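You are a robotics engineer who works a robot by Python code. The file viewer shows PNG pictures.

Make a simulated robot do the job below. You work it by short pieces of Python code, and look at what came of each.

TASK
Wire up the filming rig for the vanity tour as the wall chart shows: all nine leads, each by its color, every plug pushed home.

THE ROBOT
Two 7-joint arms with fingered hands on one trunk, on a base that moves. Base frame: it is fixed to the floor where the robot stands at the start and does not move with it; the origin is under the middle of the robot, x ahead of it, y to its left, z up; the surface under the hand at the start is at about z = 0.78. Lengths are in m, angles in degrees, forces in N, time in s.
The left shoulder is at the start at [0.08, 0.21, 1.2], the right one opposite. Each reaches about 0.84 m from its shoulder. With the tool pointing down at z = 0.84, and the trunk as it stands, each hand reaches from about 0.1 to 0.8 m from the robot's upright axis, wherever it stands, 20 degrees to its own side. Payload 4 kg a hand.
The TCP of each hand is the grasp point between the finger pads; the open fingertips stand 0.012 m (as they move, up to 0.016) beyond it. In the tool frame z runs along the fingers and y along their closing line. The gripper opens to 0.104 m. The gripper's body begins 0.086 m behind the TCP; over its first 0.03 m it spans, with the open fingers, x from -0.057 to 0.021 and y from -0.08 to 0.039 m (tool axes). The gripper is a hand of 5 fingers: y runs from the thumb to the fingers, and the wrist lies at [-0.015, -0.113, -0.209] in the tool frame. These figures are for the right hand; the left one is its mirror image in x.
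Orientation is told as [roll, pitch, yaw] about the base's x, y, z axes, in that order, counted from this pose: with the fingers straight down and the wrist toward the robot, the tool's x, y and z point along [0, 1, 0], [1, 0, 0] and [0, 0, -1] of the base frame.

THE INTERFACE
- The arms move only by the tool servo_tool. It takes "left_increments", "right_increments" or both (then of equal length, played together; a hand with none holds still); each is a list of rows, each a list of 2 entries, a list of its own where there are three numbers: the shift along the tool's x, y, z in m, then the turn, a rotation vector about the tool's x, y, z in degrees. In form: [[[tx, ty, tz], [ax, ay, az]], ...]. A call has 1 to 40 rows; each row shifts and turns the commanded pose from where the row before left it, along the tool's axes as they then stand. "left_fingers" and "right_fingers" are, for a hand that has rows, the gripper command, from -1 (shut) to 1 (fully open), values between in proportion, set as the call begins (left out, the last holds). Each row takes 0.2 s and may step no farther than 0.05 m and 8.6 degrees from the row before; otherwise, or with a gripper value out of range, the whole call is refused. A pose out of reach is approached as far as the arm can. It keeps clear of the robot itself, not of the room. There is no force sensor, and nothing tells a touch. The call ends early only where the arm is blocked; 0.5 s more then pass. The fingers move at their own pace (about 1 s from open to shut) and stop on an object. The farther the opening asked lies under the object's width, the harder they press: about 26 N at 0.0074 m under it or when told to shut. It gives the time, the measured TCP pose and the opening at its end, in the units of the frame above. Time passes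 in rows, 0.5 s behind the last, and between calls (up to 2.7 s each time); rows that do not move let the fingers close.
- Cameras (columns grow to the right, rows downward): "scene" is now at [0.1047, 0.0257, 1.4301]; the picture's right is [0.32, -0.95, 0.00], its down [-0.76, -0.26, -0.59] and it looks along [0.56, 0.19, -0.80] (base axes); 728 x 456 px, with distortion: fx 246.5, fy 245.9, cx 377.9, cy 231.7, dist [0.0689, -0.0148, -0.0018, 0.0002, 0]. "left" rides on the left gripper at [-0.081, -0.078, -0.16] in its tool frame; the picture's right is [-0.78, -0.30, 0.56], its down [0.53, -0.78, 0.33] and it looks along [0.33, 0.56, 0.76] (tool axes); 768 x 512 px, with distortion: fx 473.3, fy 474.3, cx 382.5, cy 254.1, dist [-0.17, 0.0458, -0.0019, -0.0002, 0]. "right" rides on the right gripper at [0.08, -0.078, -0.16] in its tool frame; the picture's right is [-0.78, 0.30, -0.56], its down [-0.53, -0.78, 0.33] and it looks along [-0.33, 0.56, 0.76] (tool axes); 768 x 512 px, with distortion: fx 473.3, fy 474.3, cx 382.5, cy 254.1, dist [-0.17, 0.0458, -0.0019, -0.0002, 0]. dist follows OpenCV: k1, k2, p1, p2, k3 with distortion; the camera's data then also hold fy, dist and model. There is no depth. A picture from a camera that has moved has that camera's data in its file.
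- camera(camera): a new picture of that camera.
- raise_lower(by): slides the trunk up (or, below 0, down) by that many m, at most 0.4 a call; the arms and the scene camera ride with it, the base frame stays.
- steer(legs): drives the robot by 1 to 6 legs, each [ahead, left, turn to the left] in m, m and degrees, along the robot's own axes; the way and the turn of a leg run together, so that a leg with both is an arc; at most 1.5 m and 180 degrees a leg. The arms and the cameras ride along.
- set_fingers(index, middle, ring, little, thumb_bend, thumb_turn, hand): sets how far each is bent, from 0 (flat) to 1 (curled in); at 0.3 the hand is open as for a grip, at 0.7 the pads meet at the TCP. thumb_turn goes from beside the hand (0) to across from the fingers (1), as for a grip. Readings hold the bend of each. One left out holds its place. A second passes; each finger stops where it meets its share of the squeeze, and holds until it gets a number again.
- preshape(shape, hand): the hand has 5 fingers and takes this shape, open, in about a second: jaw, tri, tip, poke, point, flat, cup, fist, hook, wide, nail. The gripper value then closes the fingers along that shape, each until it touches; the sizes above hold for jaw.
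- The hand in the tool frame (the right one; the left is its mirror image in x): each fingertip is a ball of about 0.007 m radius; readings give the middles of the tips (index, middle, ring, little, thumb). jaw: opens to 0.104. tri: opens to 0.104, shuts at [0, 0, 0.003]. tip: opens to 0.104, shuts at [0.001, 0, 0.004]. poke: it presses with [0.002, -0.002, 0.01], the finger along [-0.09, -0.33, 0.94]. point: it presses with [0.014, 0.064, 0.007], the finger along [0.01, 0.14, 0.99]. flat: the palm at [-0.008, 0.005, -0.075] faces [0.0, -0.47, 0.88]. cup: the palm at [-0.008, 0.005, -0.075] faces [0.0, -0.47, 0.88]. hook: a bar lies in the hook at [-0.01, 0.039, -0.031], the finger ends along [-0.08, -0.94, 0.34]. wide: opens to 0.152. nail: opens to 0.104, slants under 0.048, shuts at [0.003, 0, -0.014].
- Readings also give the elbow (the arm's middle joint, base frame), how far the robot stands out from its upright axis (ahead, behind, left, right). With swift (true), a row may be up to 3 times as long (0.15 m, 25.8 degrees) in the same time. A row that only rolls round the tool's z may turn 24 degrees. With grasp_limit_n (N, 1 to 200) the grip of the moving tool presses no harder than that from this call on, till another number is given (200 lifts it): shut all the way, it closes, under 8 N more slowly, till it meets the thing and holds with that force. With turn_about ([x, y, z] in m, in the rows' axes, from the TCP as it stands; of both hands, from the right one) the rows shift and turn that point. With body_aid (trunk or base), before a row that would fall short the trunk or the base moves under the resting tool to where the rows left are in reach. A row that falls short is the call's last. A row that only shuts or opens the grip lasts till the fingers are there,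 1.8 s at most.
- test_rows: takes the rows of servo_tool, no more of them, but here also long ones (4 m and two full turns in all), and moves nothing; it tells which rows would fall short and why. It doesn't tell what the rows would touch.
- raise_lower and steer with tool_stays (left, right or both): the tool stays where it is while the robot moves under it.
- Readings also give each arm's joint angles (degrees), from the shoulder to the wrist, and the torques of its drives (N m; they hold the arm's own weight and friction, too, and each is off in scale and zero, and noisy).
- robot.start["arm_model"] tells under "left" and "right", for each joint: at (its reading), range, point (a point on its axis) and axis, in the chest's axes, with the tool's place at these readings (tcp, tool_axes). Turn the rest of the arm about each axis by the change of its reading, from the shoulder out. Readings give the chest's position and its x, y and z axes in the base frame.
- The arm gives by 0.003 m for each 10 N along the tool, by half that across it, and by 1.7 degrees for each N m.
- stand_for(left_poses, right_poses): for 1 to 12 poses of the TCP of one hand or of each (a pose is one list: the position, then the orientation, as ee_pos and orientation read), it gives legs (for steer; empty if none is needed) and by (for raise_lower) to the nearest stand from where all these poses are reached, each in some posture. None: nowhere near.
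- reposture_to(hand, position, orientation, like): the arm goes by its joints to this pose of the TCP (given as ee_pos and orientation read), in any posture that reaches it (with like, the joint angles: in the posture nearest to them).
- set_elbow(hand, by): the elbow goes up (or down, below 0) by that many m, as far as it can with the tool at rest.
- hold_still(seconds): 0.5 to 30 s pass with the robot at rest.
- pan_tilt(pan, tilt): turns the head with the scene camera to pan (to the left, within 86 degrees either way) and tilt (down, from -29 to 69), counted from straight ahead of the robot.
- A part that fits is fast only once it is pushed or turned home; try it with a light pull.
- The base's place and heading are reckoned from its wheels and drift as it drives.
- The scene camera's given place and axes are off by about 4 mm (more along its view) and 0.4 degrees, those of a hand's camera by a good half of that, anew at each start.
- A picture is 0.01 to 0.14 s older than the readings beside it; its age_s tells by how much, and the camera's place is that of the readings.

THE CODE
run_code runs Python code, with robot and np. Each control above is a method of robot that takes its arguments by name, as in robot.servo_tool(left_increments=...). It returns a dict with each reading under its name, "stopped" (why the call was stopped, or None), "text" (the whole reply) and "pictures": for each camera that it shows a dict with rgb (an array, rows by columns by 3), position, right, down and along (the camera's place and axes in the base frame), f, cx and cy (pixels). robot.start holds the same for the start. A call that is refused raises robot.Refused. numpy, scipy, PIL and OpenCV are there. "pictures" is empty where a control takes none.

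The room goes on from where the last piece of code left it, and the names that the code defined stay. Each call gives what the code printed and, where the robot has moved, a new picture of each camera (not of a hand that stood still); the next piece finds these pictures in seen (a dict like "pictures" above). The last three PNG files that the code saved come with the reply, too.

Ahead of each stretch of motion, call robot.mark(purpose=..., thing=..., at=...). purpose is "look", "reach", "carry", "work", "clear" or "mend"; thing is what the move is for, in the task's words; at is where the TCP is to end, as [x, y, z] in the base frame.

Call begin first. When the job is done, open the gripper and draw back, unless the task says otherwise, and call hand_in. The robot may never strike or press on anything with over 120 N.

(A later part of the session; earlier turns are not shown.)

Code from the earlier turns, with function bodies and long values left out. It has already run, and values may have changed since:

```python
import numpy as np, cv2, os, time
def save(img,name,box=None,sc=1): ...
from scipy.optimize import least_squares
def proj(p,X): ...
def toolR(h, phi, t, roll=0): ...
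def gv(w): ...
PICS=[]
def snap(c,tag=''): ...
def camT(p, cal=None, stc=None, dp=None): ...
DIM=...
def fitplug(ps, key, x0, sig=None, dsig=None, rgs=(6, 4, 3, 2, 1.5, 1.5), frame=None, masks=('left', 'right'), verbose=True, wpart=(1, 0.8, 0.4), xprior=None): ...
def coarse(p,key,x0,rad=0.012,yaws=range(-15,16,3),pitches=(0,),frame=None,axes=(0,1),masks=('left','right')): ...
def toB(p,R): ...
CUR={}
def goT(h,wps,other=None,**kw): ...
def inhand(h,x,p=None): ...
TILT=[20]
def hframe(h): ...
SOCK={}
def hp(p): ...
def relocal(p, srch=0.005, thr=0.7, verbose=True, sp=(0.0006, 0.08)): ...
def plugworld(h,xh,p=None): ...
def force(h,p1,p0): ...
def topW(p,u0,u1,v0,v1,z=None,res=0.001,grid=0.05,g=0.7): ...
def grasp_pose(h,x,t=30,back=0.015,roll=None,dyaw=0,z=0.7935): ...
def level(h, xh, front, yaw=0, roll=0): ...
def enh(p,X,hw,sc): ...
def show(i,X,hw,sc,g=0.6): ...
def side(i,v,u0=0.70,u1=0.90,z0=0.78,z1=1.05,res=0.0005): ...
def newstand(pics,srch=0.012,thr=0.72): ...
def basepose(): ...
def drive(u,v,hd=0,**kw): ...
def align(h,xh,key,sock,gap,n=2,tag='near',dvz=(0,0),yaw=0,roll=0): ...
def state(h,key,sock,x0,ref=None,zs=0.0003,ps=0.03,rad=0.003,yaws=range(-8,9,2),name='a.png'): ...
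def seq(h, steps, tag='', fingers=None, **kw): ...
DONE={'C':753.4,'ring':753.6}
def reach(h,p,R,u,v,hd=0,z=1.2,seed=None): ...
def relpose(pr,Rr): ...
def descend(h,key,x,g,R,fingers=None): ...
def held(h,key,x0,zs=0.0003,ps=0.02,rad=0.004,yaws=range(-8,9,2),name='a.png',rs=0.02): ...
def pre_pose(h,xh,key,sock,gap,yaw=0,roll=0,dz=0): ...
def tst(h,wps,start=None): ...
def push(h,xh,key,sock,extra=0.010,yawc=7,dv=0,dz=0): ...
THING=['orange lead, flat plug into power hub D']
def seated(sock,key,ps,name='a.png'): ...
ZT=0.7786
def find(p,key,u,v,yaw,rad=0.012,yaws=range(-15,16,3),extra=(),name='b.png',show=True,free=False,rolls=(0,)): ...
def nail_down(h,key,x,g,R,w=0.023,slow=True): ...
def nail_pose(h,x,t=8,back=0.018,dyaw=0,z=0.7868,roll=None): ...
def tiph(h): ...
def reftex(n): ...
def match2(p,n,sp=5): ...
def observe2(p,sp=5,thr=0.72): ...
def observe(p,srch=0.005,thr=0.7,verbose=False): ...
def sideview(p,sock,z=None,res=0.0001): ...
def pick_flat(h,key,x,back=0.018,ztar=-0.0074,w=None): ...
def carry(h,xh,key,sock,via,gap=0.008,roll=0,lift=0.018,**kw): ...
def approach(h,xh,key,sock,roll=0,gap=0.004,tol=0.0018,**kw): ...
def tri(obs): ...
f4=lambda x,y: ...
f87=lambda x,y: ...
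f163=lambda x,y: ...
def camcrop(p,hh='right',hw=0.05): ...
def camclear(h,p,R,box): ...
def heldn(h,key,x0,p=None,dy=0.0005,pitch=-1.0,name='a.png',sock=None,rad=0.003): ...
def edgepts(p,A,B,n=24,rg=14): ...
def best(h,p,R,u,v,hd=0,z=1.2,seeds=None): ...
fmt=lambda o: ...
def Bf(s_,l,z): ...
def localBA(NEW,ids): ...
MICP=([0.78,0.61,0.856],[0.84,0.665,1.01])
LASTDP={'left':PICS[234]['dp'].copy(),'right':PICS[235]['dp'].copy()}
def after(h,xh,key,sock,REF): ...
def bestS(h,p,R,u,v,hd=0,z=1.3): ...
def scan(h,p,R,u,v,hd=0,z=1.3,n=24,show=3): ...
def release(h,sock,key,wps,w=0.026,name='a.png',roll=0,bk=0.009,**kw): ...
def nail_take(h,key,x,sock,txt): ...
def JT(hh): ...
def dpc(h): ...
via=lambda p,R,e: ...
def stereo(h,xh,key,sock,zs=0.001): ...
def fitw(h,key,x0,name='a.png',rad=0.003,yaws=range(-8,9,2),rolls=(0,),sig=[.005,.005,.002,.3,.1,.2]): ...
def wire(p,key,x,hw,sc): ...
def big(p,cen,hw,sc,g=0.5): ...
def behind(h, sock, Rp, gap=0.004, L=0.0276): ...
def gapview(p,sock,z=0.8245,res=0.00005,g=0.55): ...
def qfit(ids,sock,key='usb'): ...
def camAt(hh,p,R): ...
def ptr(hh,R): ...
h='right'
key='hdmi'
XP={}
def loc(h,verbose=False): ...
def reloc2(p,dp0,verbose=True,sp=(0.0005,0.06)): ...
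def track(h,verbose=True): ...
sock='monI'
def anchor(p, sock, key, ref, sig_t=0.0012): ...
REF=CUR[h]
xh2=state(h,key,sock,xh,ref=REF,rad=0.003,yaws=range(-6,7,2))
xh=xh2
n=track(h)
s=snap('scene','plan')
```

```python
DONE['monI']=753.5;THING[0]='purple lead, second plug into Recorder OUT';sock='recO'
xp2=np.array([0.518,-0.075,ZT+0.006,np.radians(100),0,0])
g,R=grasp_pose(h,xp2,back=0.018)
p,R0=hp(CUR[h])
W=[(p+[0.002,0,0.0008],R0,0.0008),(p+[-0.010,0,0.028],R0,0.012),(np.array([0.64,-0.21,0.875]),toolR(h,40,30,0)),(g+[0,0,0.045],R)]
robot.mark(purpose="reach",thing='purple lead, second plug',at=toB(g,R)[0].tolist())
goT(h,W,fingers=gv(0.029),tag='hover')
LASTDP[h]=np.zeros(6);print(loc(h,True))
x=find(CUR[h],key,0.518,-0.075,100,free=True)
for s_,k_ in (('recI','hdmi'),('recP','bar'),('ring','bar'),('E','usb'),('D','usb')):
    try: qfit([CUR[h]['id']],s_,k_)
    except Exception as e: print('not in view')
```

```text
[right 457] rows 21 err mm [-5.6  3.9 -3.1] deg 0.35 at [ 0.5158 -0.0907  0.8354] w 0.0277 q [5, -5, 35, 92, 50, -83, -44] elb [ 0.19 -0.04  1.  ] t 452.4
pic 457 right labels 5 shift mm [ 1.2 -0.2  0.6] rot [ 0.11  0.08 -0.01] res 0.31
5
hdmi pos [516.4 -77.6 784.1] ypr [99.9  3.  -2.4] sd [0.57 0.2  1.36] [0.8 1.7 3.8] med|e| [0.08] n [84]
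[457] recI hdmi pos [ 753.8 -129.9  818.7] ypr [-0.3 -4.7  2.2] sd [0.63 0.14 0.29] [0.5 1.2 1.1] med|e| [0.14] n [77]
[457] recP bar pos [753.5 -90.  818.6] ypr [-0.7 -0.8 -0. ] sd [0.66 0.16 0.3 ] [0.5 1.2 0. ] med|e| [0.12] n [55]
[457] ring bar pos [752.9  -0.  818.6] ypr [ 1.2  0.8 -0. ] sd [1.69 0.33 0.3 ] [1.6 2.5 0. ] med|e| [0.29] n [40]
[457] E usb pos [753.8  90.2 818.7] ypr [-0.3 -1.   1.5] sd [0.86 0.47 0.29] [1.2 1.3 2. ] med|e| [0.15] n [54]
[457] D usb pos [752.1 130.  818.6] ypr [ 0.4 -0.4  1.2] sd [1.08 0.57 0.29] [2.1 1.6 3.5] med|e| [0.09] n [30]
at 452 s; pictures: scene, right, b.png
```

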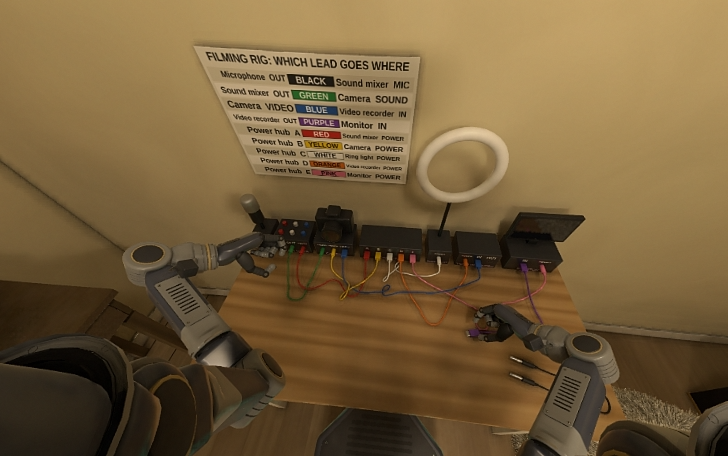

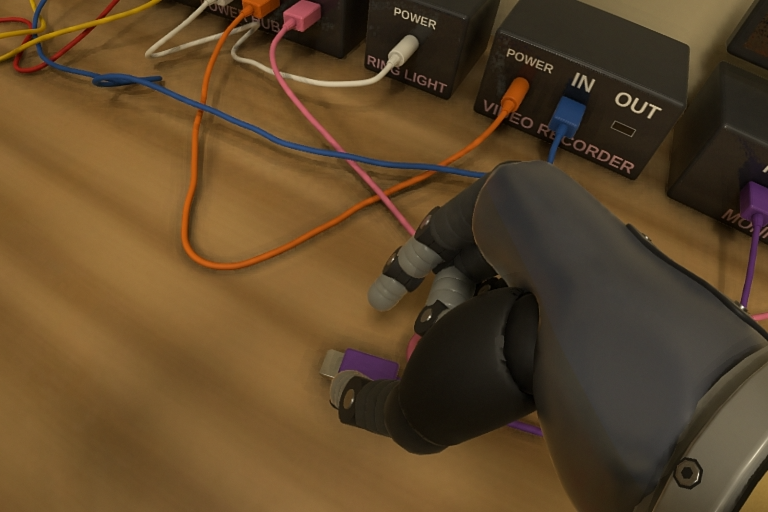

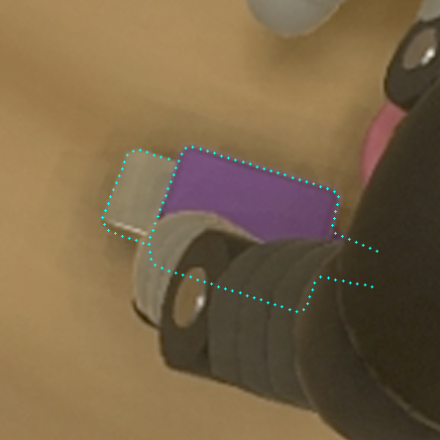

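```python
x=find(CUR[h],key,x[0],x[1],100,rad=0.003,show=False)
xh=pick_flat(h,key,x,back=0.0175)
```

```text
hdmi pos [516.1 -77.6 784.6] ypr [101.1   0.1  -0.1] sd [0.16 0.11 0.29] [0.5 0.8 0.9] med|e| [0.12] n [81]
[right 459] rows 5 err mm [ 2.  -1.   1.9] deg 0.32 at [ 0.5217 -0.0975  0.794 ] w 0.0277 q [5, -2, 36, 82, 50, -80, -52] elb [ 0.2  -0.04  1.  ] t 453.9
hdmi pos [515.4 -77.5 784.7] ypr [101.1   0.4  -0.2] sd [0.13 0.08 0.26] [0.3 0.5 0.6] med|e| [0.14] n [166]
in hand [21.   3.5 -9.1] [0.1 0.1 1.4] tips [[0.5, 22.0, 3.7], [0.7, -22.9, 3.5]] tq [-0.53, 2.78, -0.7, 6.95, 0.45, 0.05, 0.03] z 0.7939
force on plug (u,v,z) [-0.3  0.8 -1.2] resid [-0.1   0.09 -0.01  0.07 -0.03 -0.01 -0.  ]
[right 461] moved mm [-0.3 -0.2 -1.8] turn [ 0.1  0.1 -0. ] at [ 0.5214 -0.0977  0.7923] w 0.0309 tq [-0.31, 3.21, -0.7, 5.86, 0.26, 0.15, -0.07] t 454.4
hdmi pos [515.6 -77.4 784.7] ypr [101.    0.7  -0.2] sd [0.1  0.07 0.19] [0.3 0.5 0.6] med|e| [0.11] n [172]
force on plug (u,v,z) [ 0.8  1.2 -3.7] resid [ 0.3   0.77  0.18 -0.42  0.   -0.1  -0.05]
in hand [21.1  3.2 -8.1]
[right 463] w 0.0094 tips [[1.5, 10.4, 4.0], [1.8, -17.5, 3.8]] at [ 0.5214 -0.0976  0.7919] tq [-0.37, 2.83, -0.66, 6.29, 0.47, 0.27, -0.08] t 455.9
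hdmi pos [21.4  4.5 -7.7] ypr [0.3 0.8 0.9] sd [0.07 0.14 0.28] [0.4 0.7 1. ] med|e| [0.15] n [109]
   tips [[1.5, 10.4, 4.0], [1.8, -17.5, 3.8]]
at 456 s; pictures: scene, right, a.png
```

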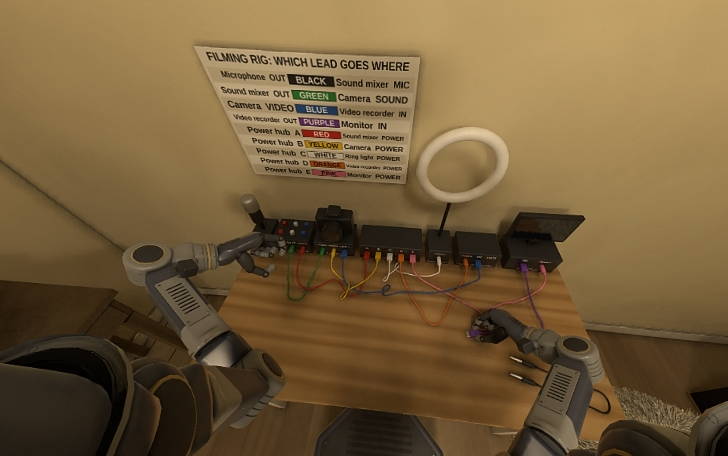

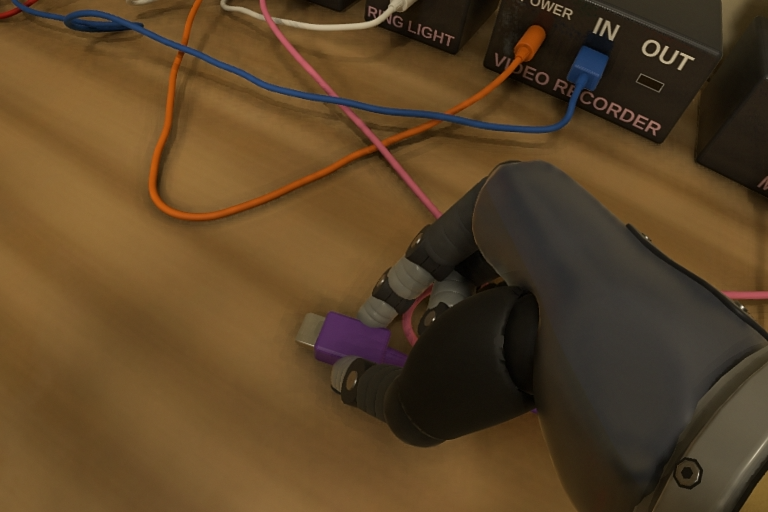

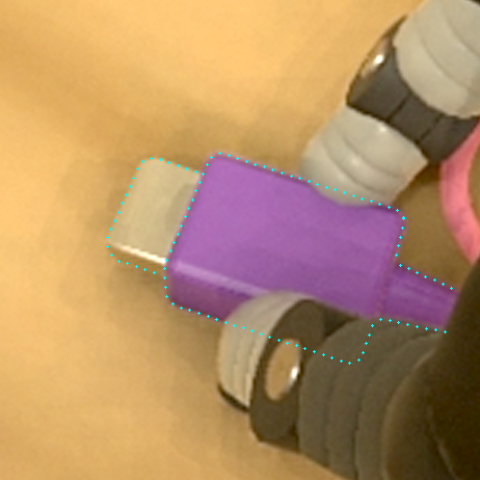

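```python
carry(h,xh,key,sock,lambda p,R,e:[(np.array([0.565,-0.125,0.85]),toolR(h,70,30,0)),(np.array([0.65,-0.17,0.865]),toolR(h,20,30,0))],gap=0.008)
print(loc(h,True))
xh=state(h,key,sock,xh);qfit([CUR[h]['id']],'recI','hdmi');qfit([CUR[h]['id']],'monI','hdmi');
```

```text
[right 465] rows 19 err mm [ 1.7  0.2 -1.2] deg 0.55 at [ 0.717  -0.1745  0.8248] w 0.011 q [-1, 16, 3, 69, -44, -61, 113] elb [ 0.29 -0.05  1.  ] t 460.1
pic 465 right labels 3 shift mm [-0.4  0.   0.5] rot [0.03 0.03 0.01] res {'monI': 0.1, 'recI': 0.0, 'recO': 0.0}
pic 465 right labels 3 shift mm [-0.4  0.   0.5] rot [0.03 0.03 0.01] res {'monI': 0.1, 'recI': 0.0, 'recO': 0.0}
3
tips [[1.5, 10.4, 4.0], [0.0, -17.8, 3.2]]
hdmi pos [20.8  5.4 -7.8] ypr [ 2.1  0.8 -0.3] sd [0.06 0.13 0.27] [0.3 0.7 1.4] med|e| [0.14] n [135]
tip-socket mm [-7.3  1.4 -0.7] front gap 16.5 ypr [ 2.1 -0.3 -1.2]
[465] recI hdmi pos [ 753.2 -130.   818.6] ypr [-1.1  0.  -1.5] sd [0.08 0.08 0.28] [0.3 0.9 0.7] med|e| [0.13] n [182]
[465] monI hdmi pos [ 753.6 -275.5  818.6] ypr [-0.7 -0.8 -2.9] sd [0.11 0.32 0.29] [1.2 1.3 1.2] med|e| [0.08] n [109]
at 460 s; pictures: scene, right, a.png
```

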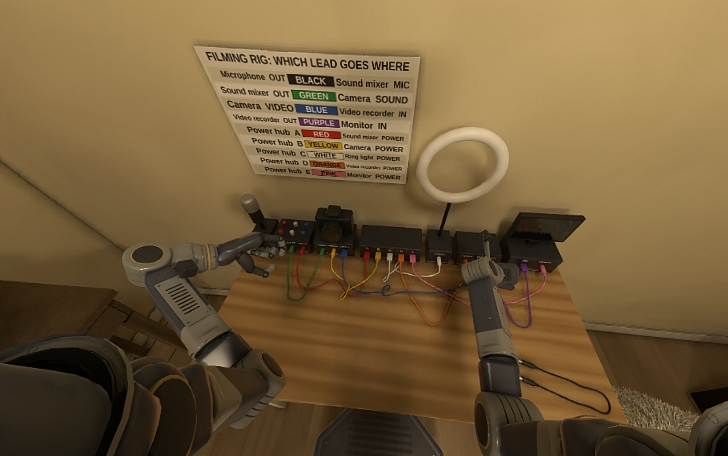

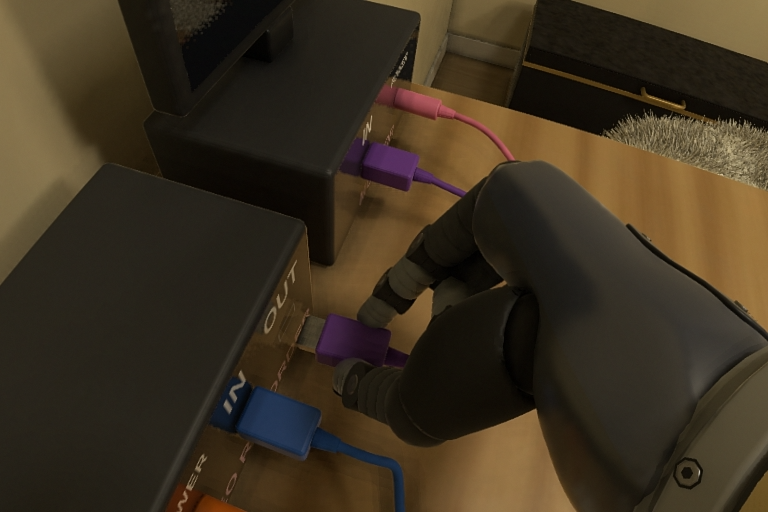

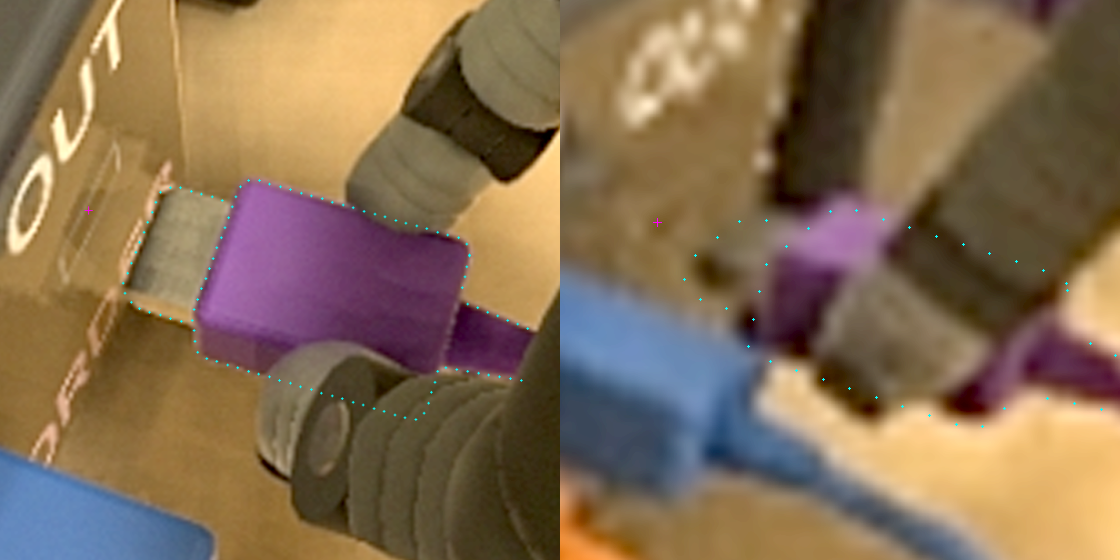

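```python
def zcheck(h,xh,key,refs):
    m=CUR[h]['mate'];relocal(m,verbose=False);zz=[]
    for s_,k_ in refs:
        xp,_,im=fitplug([m],k_,np.r_[SOCK[s_]+[-0.0005,0,0],0,0,0],sig=[.005,.0002,.005,.02,.02,.02],rgs=(2,1.5,1.2),verbose=False);zz.append(xp[2]-SOCK[s_][2])
    f,Rp_=plugworld(h,xh)
    xp,_,im=fitplug([m],key,np.r_[f,0,0,0],sig=[.005,.0002,.005,.02,.02,.02],rgs=(2,1.5,1.2),verbose=False)
    print('refs dz',np.round(np.array(zz)*1e3,1),'plug z - socket',round((xp[2]-0.8185)*1e3,1),'own',round((f[2]-0.8185)*1e3,1))
zcheck(h,xh,key,[('recI','hdmi'),('recP','bar')])
robot.mark(purpose="work",thing=THING[0],at=toB(hp(CUR[h])[0]+[0.0165,-0.001,0],np.eye(3))[0].tolist())
f,Rp_=plugworld(h,xh);tip=f+Rp_[:,0]*0.0092
seq(h,[([0.0046,-0.0015,0.0003],[0.6,0,-2.3],2,tip)],tag='near');track(h)
xh=state(h,key,sock,xh,rad=0.002,ps=0.02);qfit([CUR[h]['id']],'recI','hdmi');zcheck(h,xh,key,[('recI','hdmi'),('recP','bar')])
```

```text
refs dz [-0.5  0.2] plug z - socket 0.4 own -0.6
[right 467] asked [ 4.4 -0.4  0.2] moved [ 3.  -1.8  1.3] turn [ 0.2  0.3 -2.3] at [ 0.7201 -0.1763  0.8261] w 0.011 t 460.9
pic 467 labels {'monI': 0.2, 'recO': 0.2} d dp [-1.4  0.6  0. ]
tips [[1.5, 10.4, 4.0], [0.0, -17.8, 3.2]]
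hdmi pos [20.8  5.4 -8. ] ypr [ 2.2  1.1 -0.9] sd [0.06 0.13 0.27] [0.3 0.6 1.4] med|e| [0.13] n [132]
tip-socket mm [-2.7 -0.6 -0.3] front gap 11.9 ypr [-0.1  0.2 -1.6]
[467] recI hdmi pos [ 753.  -130.   818.6] ypr [-1.1 -0.2 -1.2] sd [0.06 0.08 0.28] [0.2 0.8 0.7] med|e| [0.12] n [184]
refs dz [-1.2 -0.3] plug z - socket -0.1 own -0.2
at 461 s; pictures: scene, right, a.png
```

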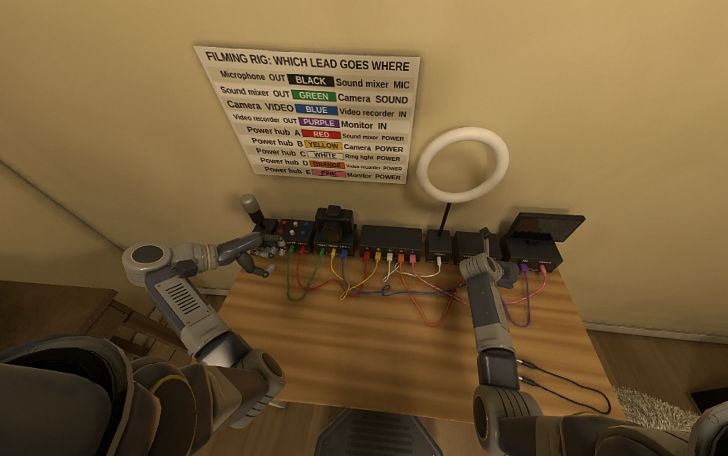

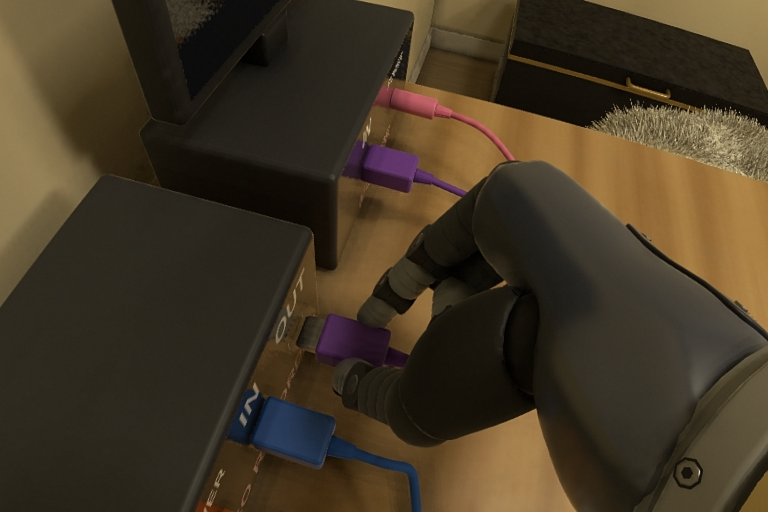

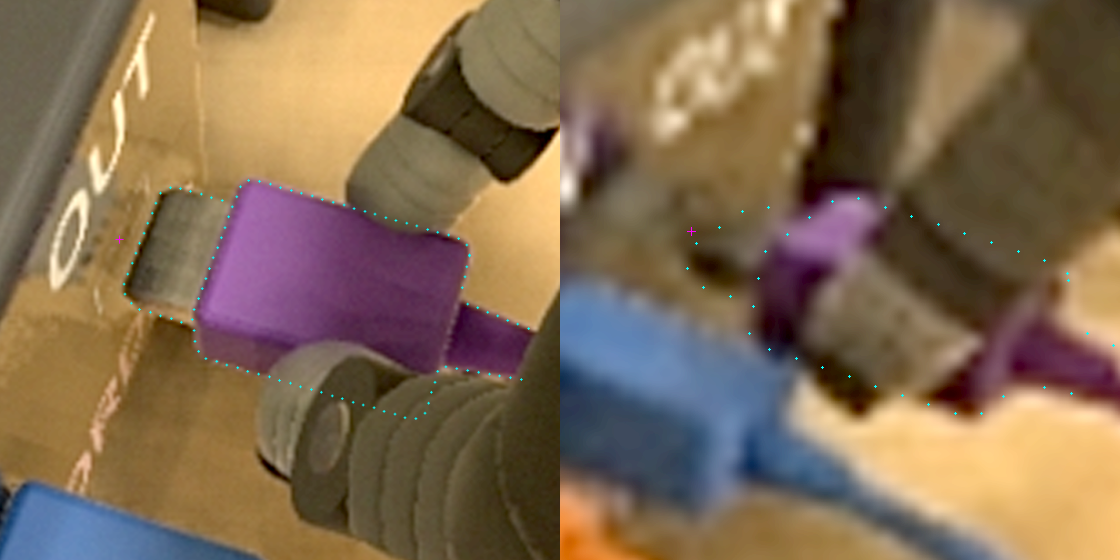

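```python
REF=CUR[h]
seq(h,[([0.002,0.0001,0],None,1),([0.0055,0,0],[0,0,-1.0],2,SOCK[sock])],tag='enter');n=track(h)
if n<2: anchor(CUR[h],'recI','hdmi',[0.7531,-0.1300,0.8185])
xh2=state(h,key,sock,xh,ref=REF,rad=0.002)
```

```text
[right 469] asked [7.4 0.7 0. ] moved [ 5.9  1.6 -1. ] turn [ 0.4  0.2 -1.1] at [ 0.7259 -0.1747  0.8251] w 0.0113 t 461.9
pic 469 labels {'monI': 0.1, 'recI': 0.1, 'recO': 0.1} d dp [ 0.9 -0.9  0.1]
tips [[2.0, 10.0, 4.3], [0.2, -17.8, 3.0]]
force on plug (u,v,z) [ 4.7  0.  -0.9] resid [ 0.21  0.59 -0.01 -0.08  0.08 -0.06 -0.06]
hdmi pos [20.7  5.2 -8. ] ypr [ 3.7  0.9 -1.2] sd [0.07 0.14 0.28] [0.4 0.7 1.4] med|e| [0.09] n [102]
tip-socket mm [ 2.4 -0.5 -0.8] front gap 6.8 ypr [ 0.3  0.2 -1.5]
at 462 s; pictures: scene, right, a.png
```

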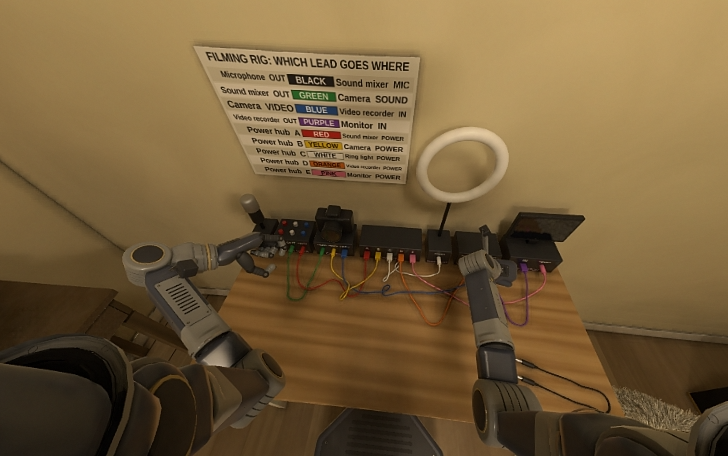

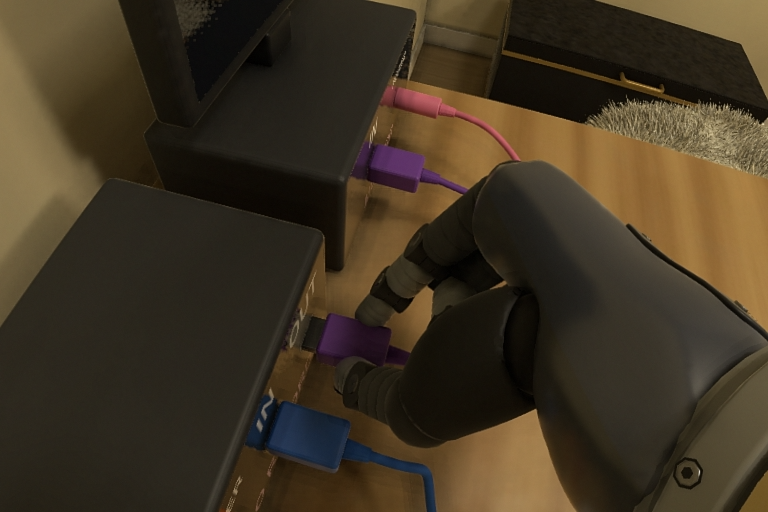

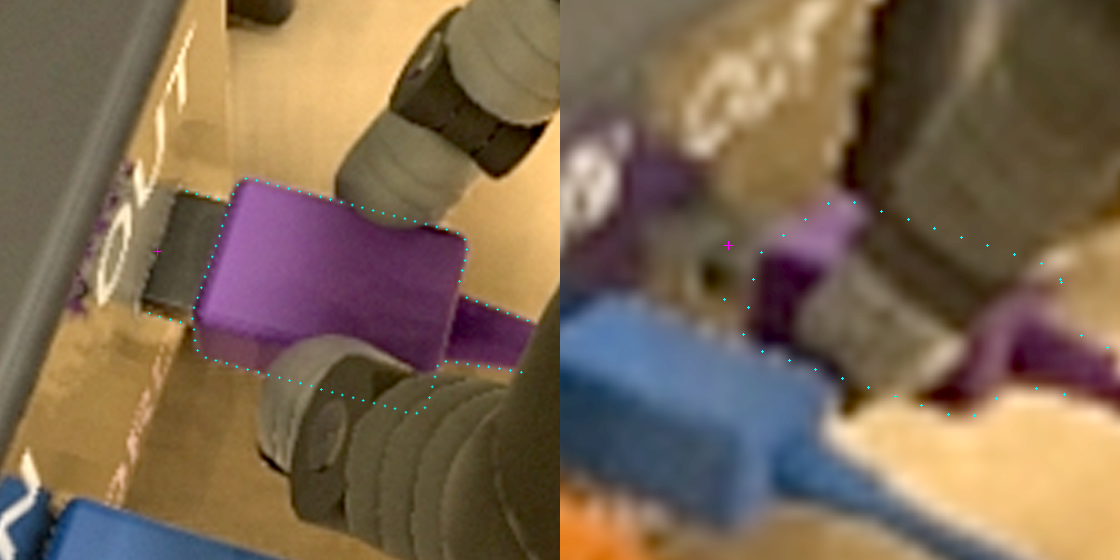

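```python
xh=xh2
seq(h,[([0.008,0,0],[0,0,-1.8],3,SOCK[sock]),([0.009,0,0],[0,0,-1.5],4,SOCK[sock]+[0.006,0,0])],tag='push');n=track(h);force(h,CUR[h],REF)
qfit([CUR[h]['id']],'recO','hdmi');qfit([CUR[h]['id']],'recI','hdmi');qfit([CUR[h]['id']],'monI','hdmi')
save(np.hstack([gapview(CUR[h],'recO'),gapview(CUR[h],'recI'),gapview(CUR[h],'monI')]),'b.png')
```

```text
[right 471] asked [16.8  1.6  0. ] moved [9.5 1.2 1.1] turn [-0.2  0.5 -3.5] at [ 0.7355 -0.1736  0.8261] w 0.0085 t 463.9
pic 471 labels {'monI': 0.1, 'recI': 0.1} d dp [-0.5 -0.  -0.4]
force on plug (u,v,z) [12.9 -0.3 -2.9] resid [ 0.19  1.08 -0.38 -0.57 -0.02 -0.11 -0.08]
[471] recO hdmi pos [ 753.6 -170.3  818.6] ypr [ 0.4 -0.  -2.4] sd [0.09 0.16 0.29] [1.2 2.3 2.3] med|e| [0.11] n [53]
[471] recI hdmi pos [ 753.1 -129.7  818.7] ypr [-0.6 -1.6 -1. ] sd [0.07 0.09 0.28] [0.3 1.2 0.8] med|e| [0.13] n [179]
[471] monI hdmi pos [ 753.5 -276.   818.6] ypr [-0.4 -1.4 -4.2] sd [0.1  0.31 0.29] [1.1 1.2 1.4] med|e| [0.12] n [121]
at 464 s; pictures: scene, right, b.png
```

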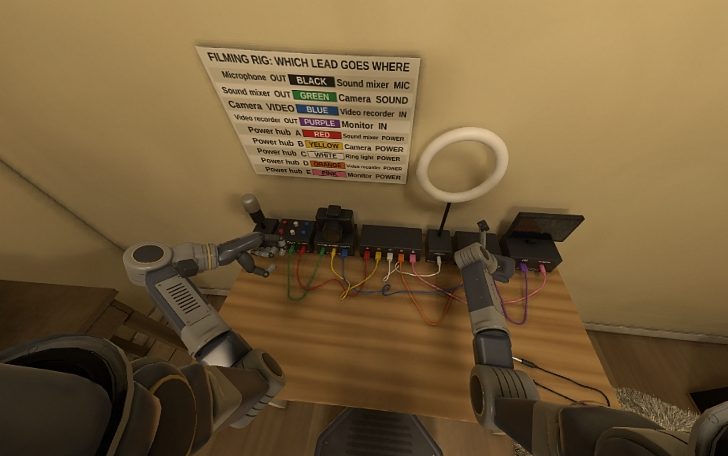

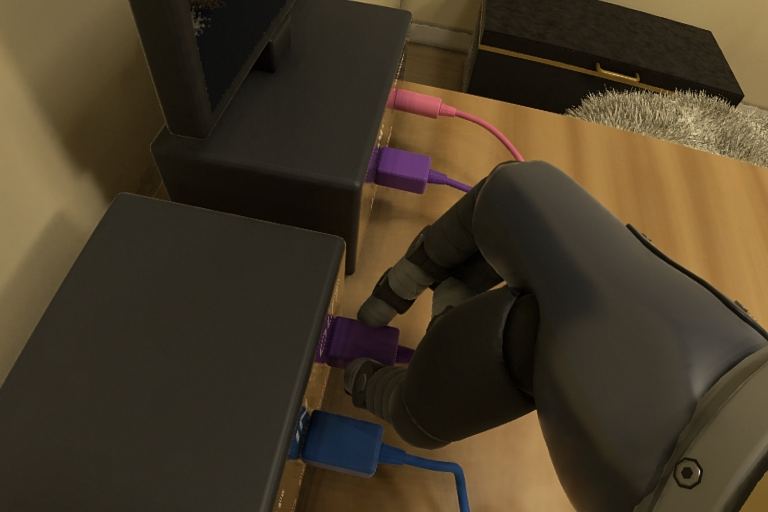

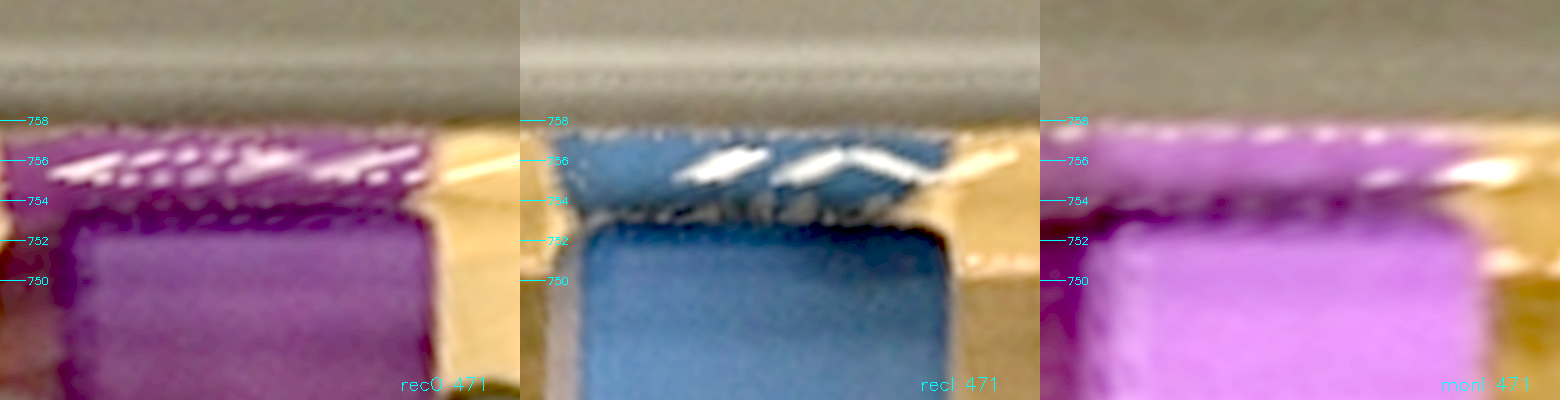

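```python
seq(h,[([-0.0125,0,0.0008],[0,0,1.5],4,SOCK[sock])],tag='pull');n=track(h);force(h,CUR[h],REF)
qfit([CUR[h]['id']],'recO','hdmi');qfit([CUR[h]['id']],'recI','hdmi');
```

```text
[right 473] asked [-12.4  -0.5   0.8] moved [-0.3 -0.5 -0.3] turn [ 0.1 -0.9  1.5] at [ 0.7351 -0.1741  0.8258] w 0.0084 t 465.1
pic 473 labels {'monI': 0.2, 'recI': 0.2, 'recO': 0.3} d dp [ 0.6  0.7 -0. ]
force on plug (u,v,z) [-1.   0.7 -0.5] resid [ 0.41  0.31 -0.16  0.06  0.08 -0.02 -0.09]
[473] recO hdmi pos [ 753.8 -170.1  818.5] ypr [-0.5 -0.4 -3.8] sd [0.12 0.16 0.29] [1.3 2.6 2.1] med|e| [0.09] n [53]
[473] recI hdmi pos [ 753.2 -129.9  818.6] ypr [-0.5 -2.5 -1.7] sd [0.08 0.09 0.28] [0.3 1.2 0.8] med|e| [0.15] n [178]
at 465 s; pictures: scene
```

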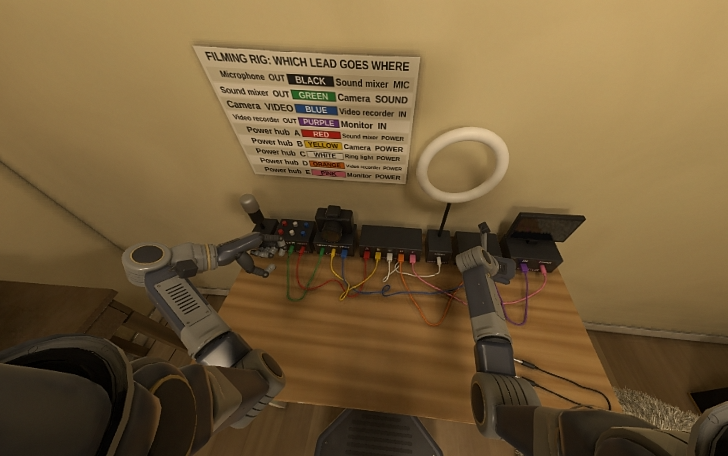

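```python
DONE['recO']=753.8;THING[0]='blue lead, second plug into Recorder IN';sock='recI'
xi=np.r_[0.7532,-0.1300,0.8185,0,0,0]
g,R=grasp_pose(h,xi,back=0.0175,z=0.8185+0.0070,dyaw=-1,roll=-1)
p,R0=hp(CUR[h])
W=[(p+[0,0,0.0008],R0,0.0004),(p+[-0.004,0.002,0.022],R0,0.011),((p+g)/2+[-0.005,0,0.030],R,0.02),(g+[-0.002,-0.001,0.020],R,0.02),(g,R,0.009)]
robot.mark(purpose="reach",thing='blue lead, plug in Recorder IN',at=toB(g,R)[0].tolist())
goT(h,W,fingers=gv(0.0245),tag='at');track(h)
qfit([CUR[h]['id']],'recO','hdmi');qfit([CUR[h]['id']],'recP','bar')
xi,_,im=fitplug([CUR[h]],key,xi,sig=[.005,.002,.0003,.08,.05,.08],rgs=(3,2,1.5,1.2));xh=inhand(h,xi);print((xh[:3]*1e3).round(1),np.degrees(xh[3:]).round(1),CUR[h]['r']['right_fingertips'])
```

```text
[right 475] rows 12 err mm [-3.8 -1.   0.3] deg 0.33 at [ 0.73   -0.1309  0.8258] w 0.0253 q [-7, 20, 1, 64, -46, -67, 119] elb [ 0.32 -0.04  1.01] t 468.6
pic 475 labels {'monI': 0.4, 'recP': 0.1, 'recI': 0.4, 'recO': 0.1} d dp [-1.1 -0.3 -0.7]
[475] recO hdmi pos [ 753.5 -170.3  818.6] ypr [ 0.2 -1.1  0.3] sd [0.17 0.22 0.29] [1.4 1.9 2.7] med|e| [0.1] n [73]
[475] recP bar pos [753.2 -89.9 818.6] ypr [-1.2 -0.7 -0. ] sd [0.09 0.11 0.29] [0.3 0.9 0. ] med|e| [0.23] n [152]
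hdmi pos [ 753.2 -129.9  818.4] ypr [-0.7 -1.9 -2.1] sd [0.1  0.16 0.27] [0.7 1.4 2.4] med|e| [0.16] n [137]
[22.1  0.5 -8.4] [ 0.3 -2.1 -0.8] [[0.0006, 0.0202, 0.0027], [-0.0079, -0.0044, -0.0464], [-0.0255, -0.0067, -0.0543], [-0.0362, -0.0072, -0.062], [-0.0007, -0.0212, 0.003]]
at 469 s; pictures: scene, right
```

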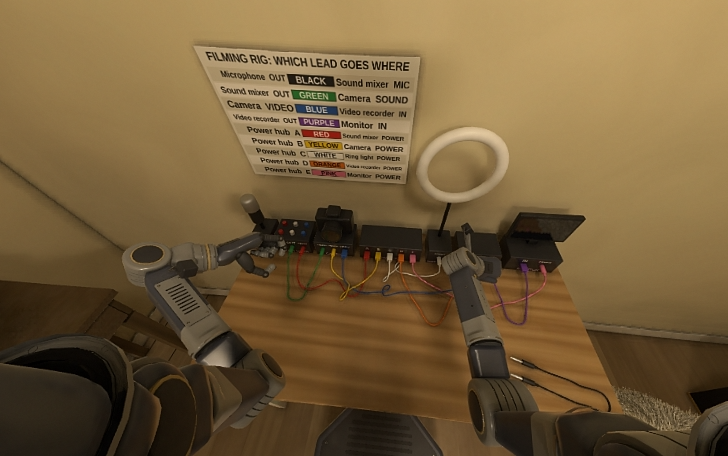

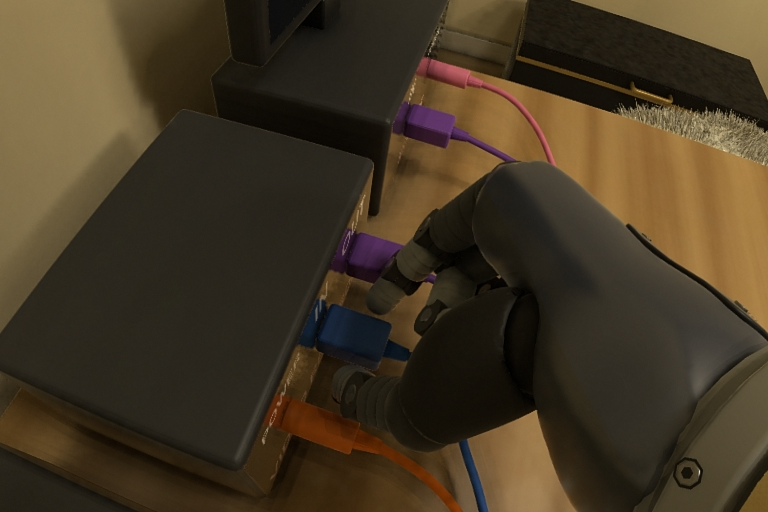

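```python
REF=CUR[h]
robot.mark(purpose="work",thing=THING[0],at=toB(hp(CUR[h])[0]+[0.006,-0.002,-0.002],np.eye(3))[0].tolist())
seq(h,[([0.001,-0.002,-0.0022],None,1),([0,0,0],None,2),([0.013,0,0.0005],[0,0,-4],5,SOCK[sock])],fingers=-1,tag='push');n=track(h);force(h,CUR[h],REF)
qfit([CUR[h]['id']],'recI','hdmi');qfit([CUR[h]['id']],'recP','bar');qfit([CUR[h]['id']],'monI','hdmi')
save(np.hstack([gapview(CUR[h],'recO'),gapview(CUR[h],'recI'),gapview(CUR[h],'recP')]),'b.png')
```

```text
[right 477] asked [13.9 -0.4 -1.7] moved [ 5.6 -0.5 -0.7] turn [ 0.3  0.5 -4. ] at [ 0.7356 -0.1314  0.8251] w 0.0128 t 470.7
pic 477 labels {'monI': 0.1, 'recP': 0.2, 'recI': 1.5} d dp [0.1 0.2 0.7]
force on plug (u,v,z) [13.2 -0.3 -0.1] resid [ 0.41  0.19 -0.4  -0.05  0.03 -0.02 -0.04]
[477] recI hdmi pos [ 753.5 -130.3  818.6] ypr [ 1.8 -0.2 -3. ] sd [0.09 0.18 0.29] [1.  1.8 2.8] med|e| [0.14] n [66]
[477] recP bar pos [753.2 -90.  818.7] ypr [-1.8  2.9  0. ] sd [0.17 0.1  0.29] [0.5 2.  0. ] med|e| [0.17] n [135]
[477] monI hdmi pos [ 753.4 -276.2  818.6] ypr [-0.2 -1.5 -2.8] sd [0.12 0.39 0.29] [1.2 1.  1.2] med|e| [0.11] n [109]
at 471 s; pictures: scene, right, b.png
```

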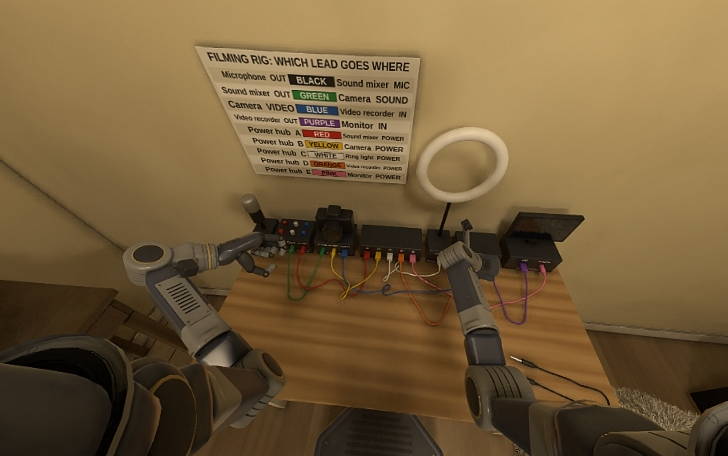

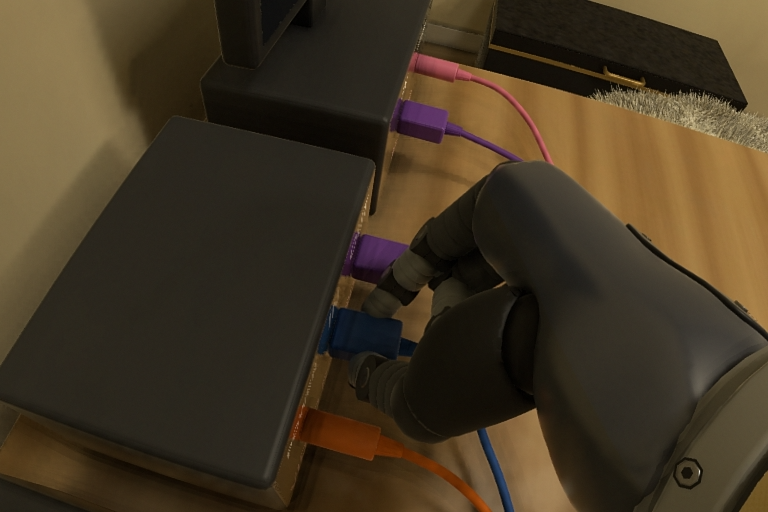

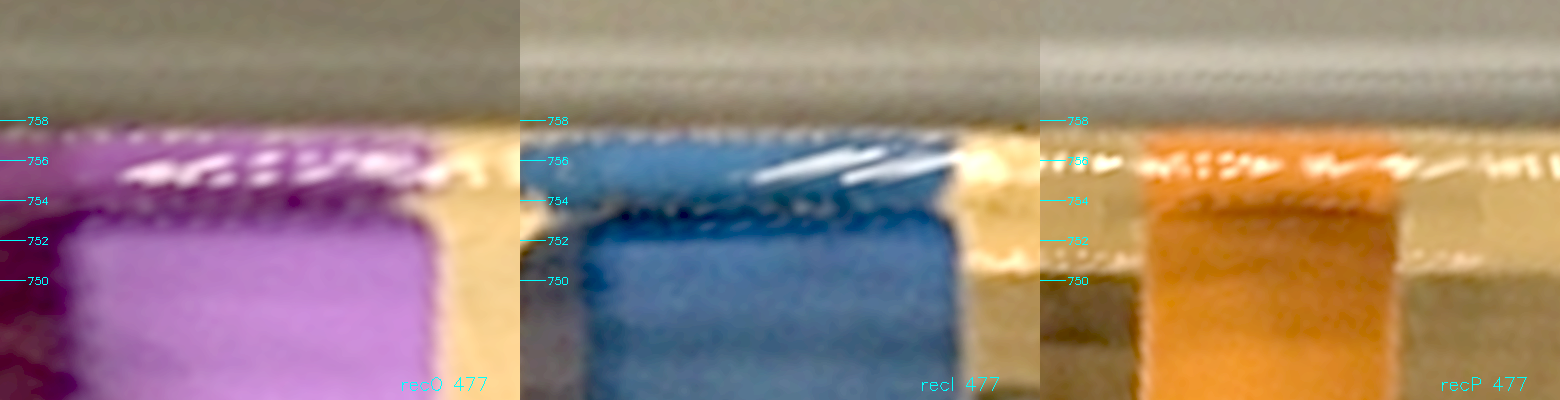

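```python
DONE['recI']=753.5
ids=[]
for p in PICS:
    if p['cam']!='scene':
        c=camT(p);P=np.array([0.44,-0.19,0.785]);uv=proj(c,P)[0];d=np.linalg.norm(c['position']-P)
        if 20<uv[0]<748 and 20<uv[1]<492 and d<0.55: print(p['id'],p['cam'],p['tag'],uv.round(0),d.round(2),end=' | ')
s=snap('scene','plan');relocal(s,verbose=False)
save(np.hstack([topW(p,0.38,0.52,-0.30,-0.13,res=0.0003,grid=0.02) for p in (PICS[406],PICS[430],PICS[460] if PICS[460]['cam']=='scene' else s)]),'a.png')
```

```text
3 right wait0 [221. 346.] 0.34 | 99 right drv [683. 193.] 0.54 | 103 right push [736. 104.] 0.55 | 107 right off [618. 159.] 0.52 | 109 right hover [559. 208.] 0.37 | 111 right hover [559. 207.] 0.37 | 113 right at [611. 169.] 0.34 | 115 right at [597. 177.] 0.34 | 117 right grip [599. 176.] 0.34 | 129 right grip [747. 351.] 0.42 | 135 right off [711. 425.] 0.41 | 147 right push [741. 140.] 0.52 | 151 right off [742. 233.] 0.54 | 153 right look [742. 233.] 0.54 | 171 right stand [559. 309.] 0.53 | 211 right stand [521. 435.] 0.33 | 214 right hover [301.  56.] 0.31 | 220 right lift [303.  40.] 0.3 | 222 right grip [303.  40.] 0.3 | 227 right free [477.  96.] 0.46 | 230 right free [573. 124.] 0.53 | 277 right stand [616. 243.] 0.44 | 278 left hover [510.  26.] 0.48 | 406 right mid [471. 112.] 0.47 | 430 right mid [504.  93.] 0.49 | 433 right mid [654. 152.] 0.51 | 436 right stand [591. 409.] 0.32 |
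at 471 s; pictures: a.png
```

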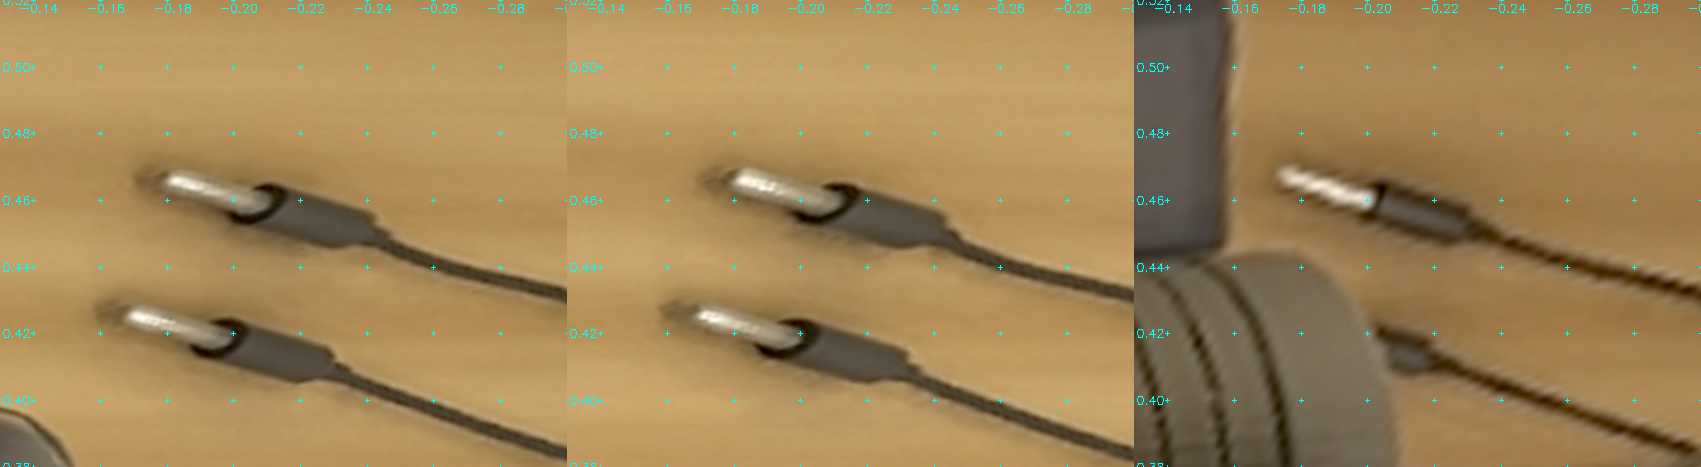

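```python
DIM['j63']=('round',np.array([0.0276,0.013,0.029,0.0063,0.01,0.0039,0.0026]))
ds=np.array([2,1,3,0.5,0.1,0.1,0.1])*1e-3;ims=[]
for nm,(u,v) in (('k2',(0.419,-0.192)),('k1',(0.460,-0.204))):
    ps=[PICS[i] for i in (430,406,115,211,3)]
    ps=[p for p in ps if 30<proj(camT(p),[u,v,0.785])[0][1]<480]
    x0=coarse(PICS[115],'j63',[u,v,ZT+0.0065,np.radians(73),0,0],rad=0.005,yaws=range(-6,7,3))
    xx,dd,im=fitplug(ps[:3],'j63',x0,sig=[.02,.02,.0003,.5,.05,.015],dsig=ds,rgs=(3,2.5,2,1.5));XP[nm]=xx;ims.append(im)
save(np.vstack(ims),'a.png')
def ray2(p,uv,z):
    c=camT(p);f=lambda y:proj(c,[y[0],y[1],z])[0]-uv;return least_squares(f,[0.3,1.0]).x.round(3)
print('stool feet',ray2(PICS[424],[100,249],0),ray2(PICS[424],[136,181],0),ray2(PICS[424],[21,236],0))
TILT[0]=8;xn=np.array([0.021,0,0.013,0,0,0])
def bs(hh,e,u,v,hd,z,seeds):
    o=best(hh,e[0],e[1],u,v,hd,z,seeds=seeds);return fmt(o)
SR=[[-40,40,40,40,-70,-70,135],[-30,45,10,40,-50,-85,140]]
for ro in (0,8):
    e=level('right',xn,SOCK['mic']+[0.008,0,0],0,ro);print('roll',ro,'cam clear',[round(camclear('right',e[0],e[1],b_),3) for b_ in ([MICP] if not isinstance(MICP[0][0],(list,tuple,np.ndarray)) else MICP)])
    for st in ((0.15,0.42,45,1.25),(0.14,0.44,55,1.25),(0.10,0.50,35,1.22),(0.06,0.58,30,1.22),(0.05,0.64,20,1.22),(0.05,0.64,35,1.22)):
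        print('  ',st,bs('right',e,*st,SR))
print(MICP)
```

```text
j63 pos [ 418.4 -194.1  785.5] ypr [73.7  0.   0. ] sd [0.12 0.29 0.07] [0.3 0.2 0. ] med|e| [0.14, 0.12, 0.13] n [66, 69, 122]
  dims [27.38 12.22 29.96  6.11 10.    3.9   2.6 ] sd [0.47 0.13 0.43 0.16 0.1  0.1  0.1 ]
j63 pos [ 458.7 -205.7  785.6] ypr [73.7  0.  -0. ] sd [0.13 0.26 0.09] [0.4 0.3 0. ] med|e| [0.18, 0.15, 0.15] n [61, 66, 97]
  dims [27.3  12.24 25.82  6.01 10.    3.9   2.6 ] sd [0.43 0.16 0.57 0.23 0.1  0.1  0.1 ]
stool feet [-0.249  1.139] [-0.249  1.383] [-0.488  1.14 ]
roll 0 cam clear [np.float64(0.035)]
   (0.15, 0.42, 45, 1.25) [-10, 64, 55, 8, -82, -93, 145] m6
   (0.14, 0.44, 55, 1.25) [-13, 58, 77, 38, -96, -87, 128] m28
   (0.1, 0.5, 35, 1.22) [-10, 67, 46, 6, -77, -92, 138] m4
   (0.06, 0.58, 30, 1.22) [-5, 68, 37, 4, -71, -88, 132] m2
   (0.05, 0.64, 20, 1.22) --
   (0.05, 0.64, 35, 1.22) [-9, 60, 66, 35, -92, -82, 112] m33
roll 8 cam clear [np.float64(0.011)]
   (0.15, 0.42, 45, 1.25) [-19, 62, 73, 29, -89, -86, 134] m27
   (0.14, 0.44, 55, 1.25) [-17, 58, 82, 48, -91, -82, 121] m33
   (0.1, 0.5, 35, 1.22) [-18, 65, 69, 26, -89, -86, 126] m24
   (0.06, 0.58, 30, 1.22) [-13, 64, 63, 23, -86, -83, 120] m21
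   (0.05, 0.64, 20, 1.22) [-10, 68, 45, 8, -73, -81, 123] m6
   (0.05, 0.64, 35, 1.22) [-11, 60, 72, 43, -87, -77, 105] m38
([0.78, 0.61, 0.856], [0.84, 0.665, 1.01])
at 471 s; pictures: a.png
```

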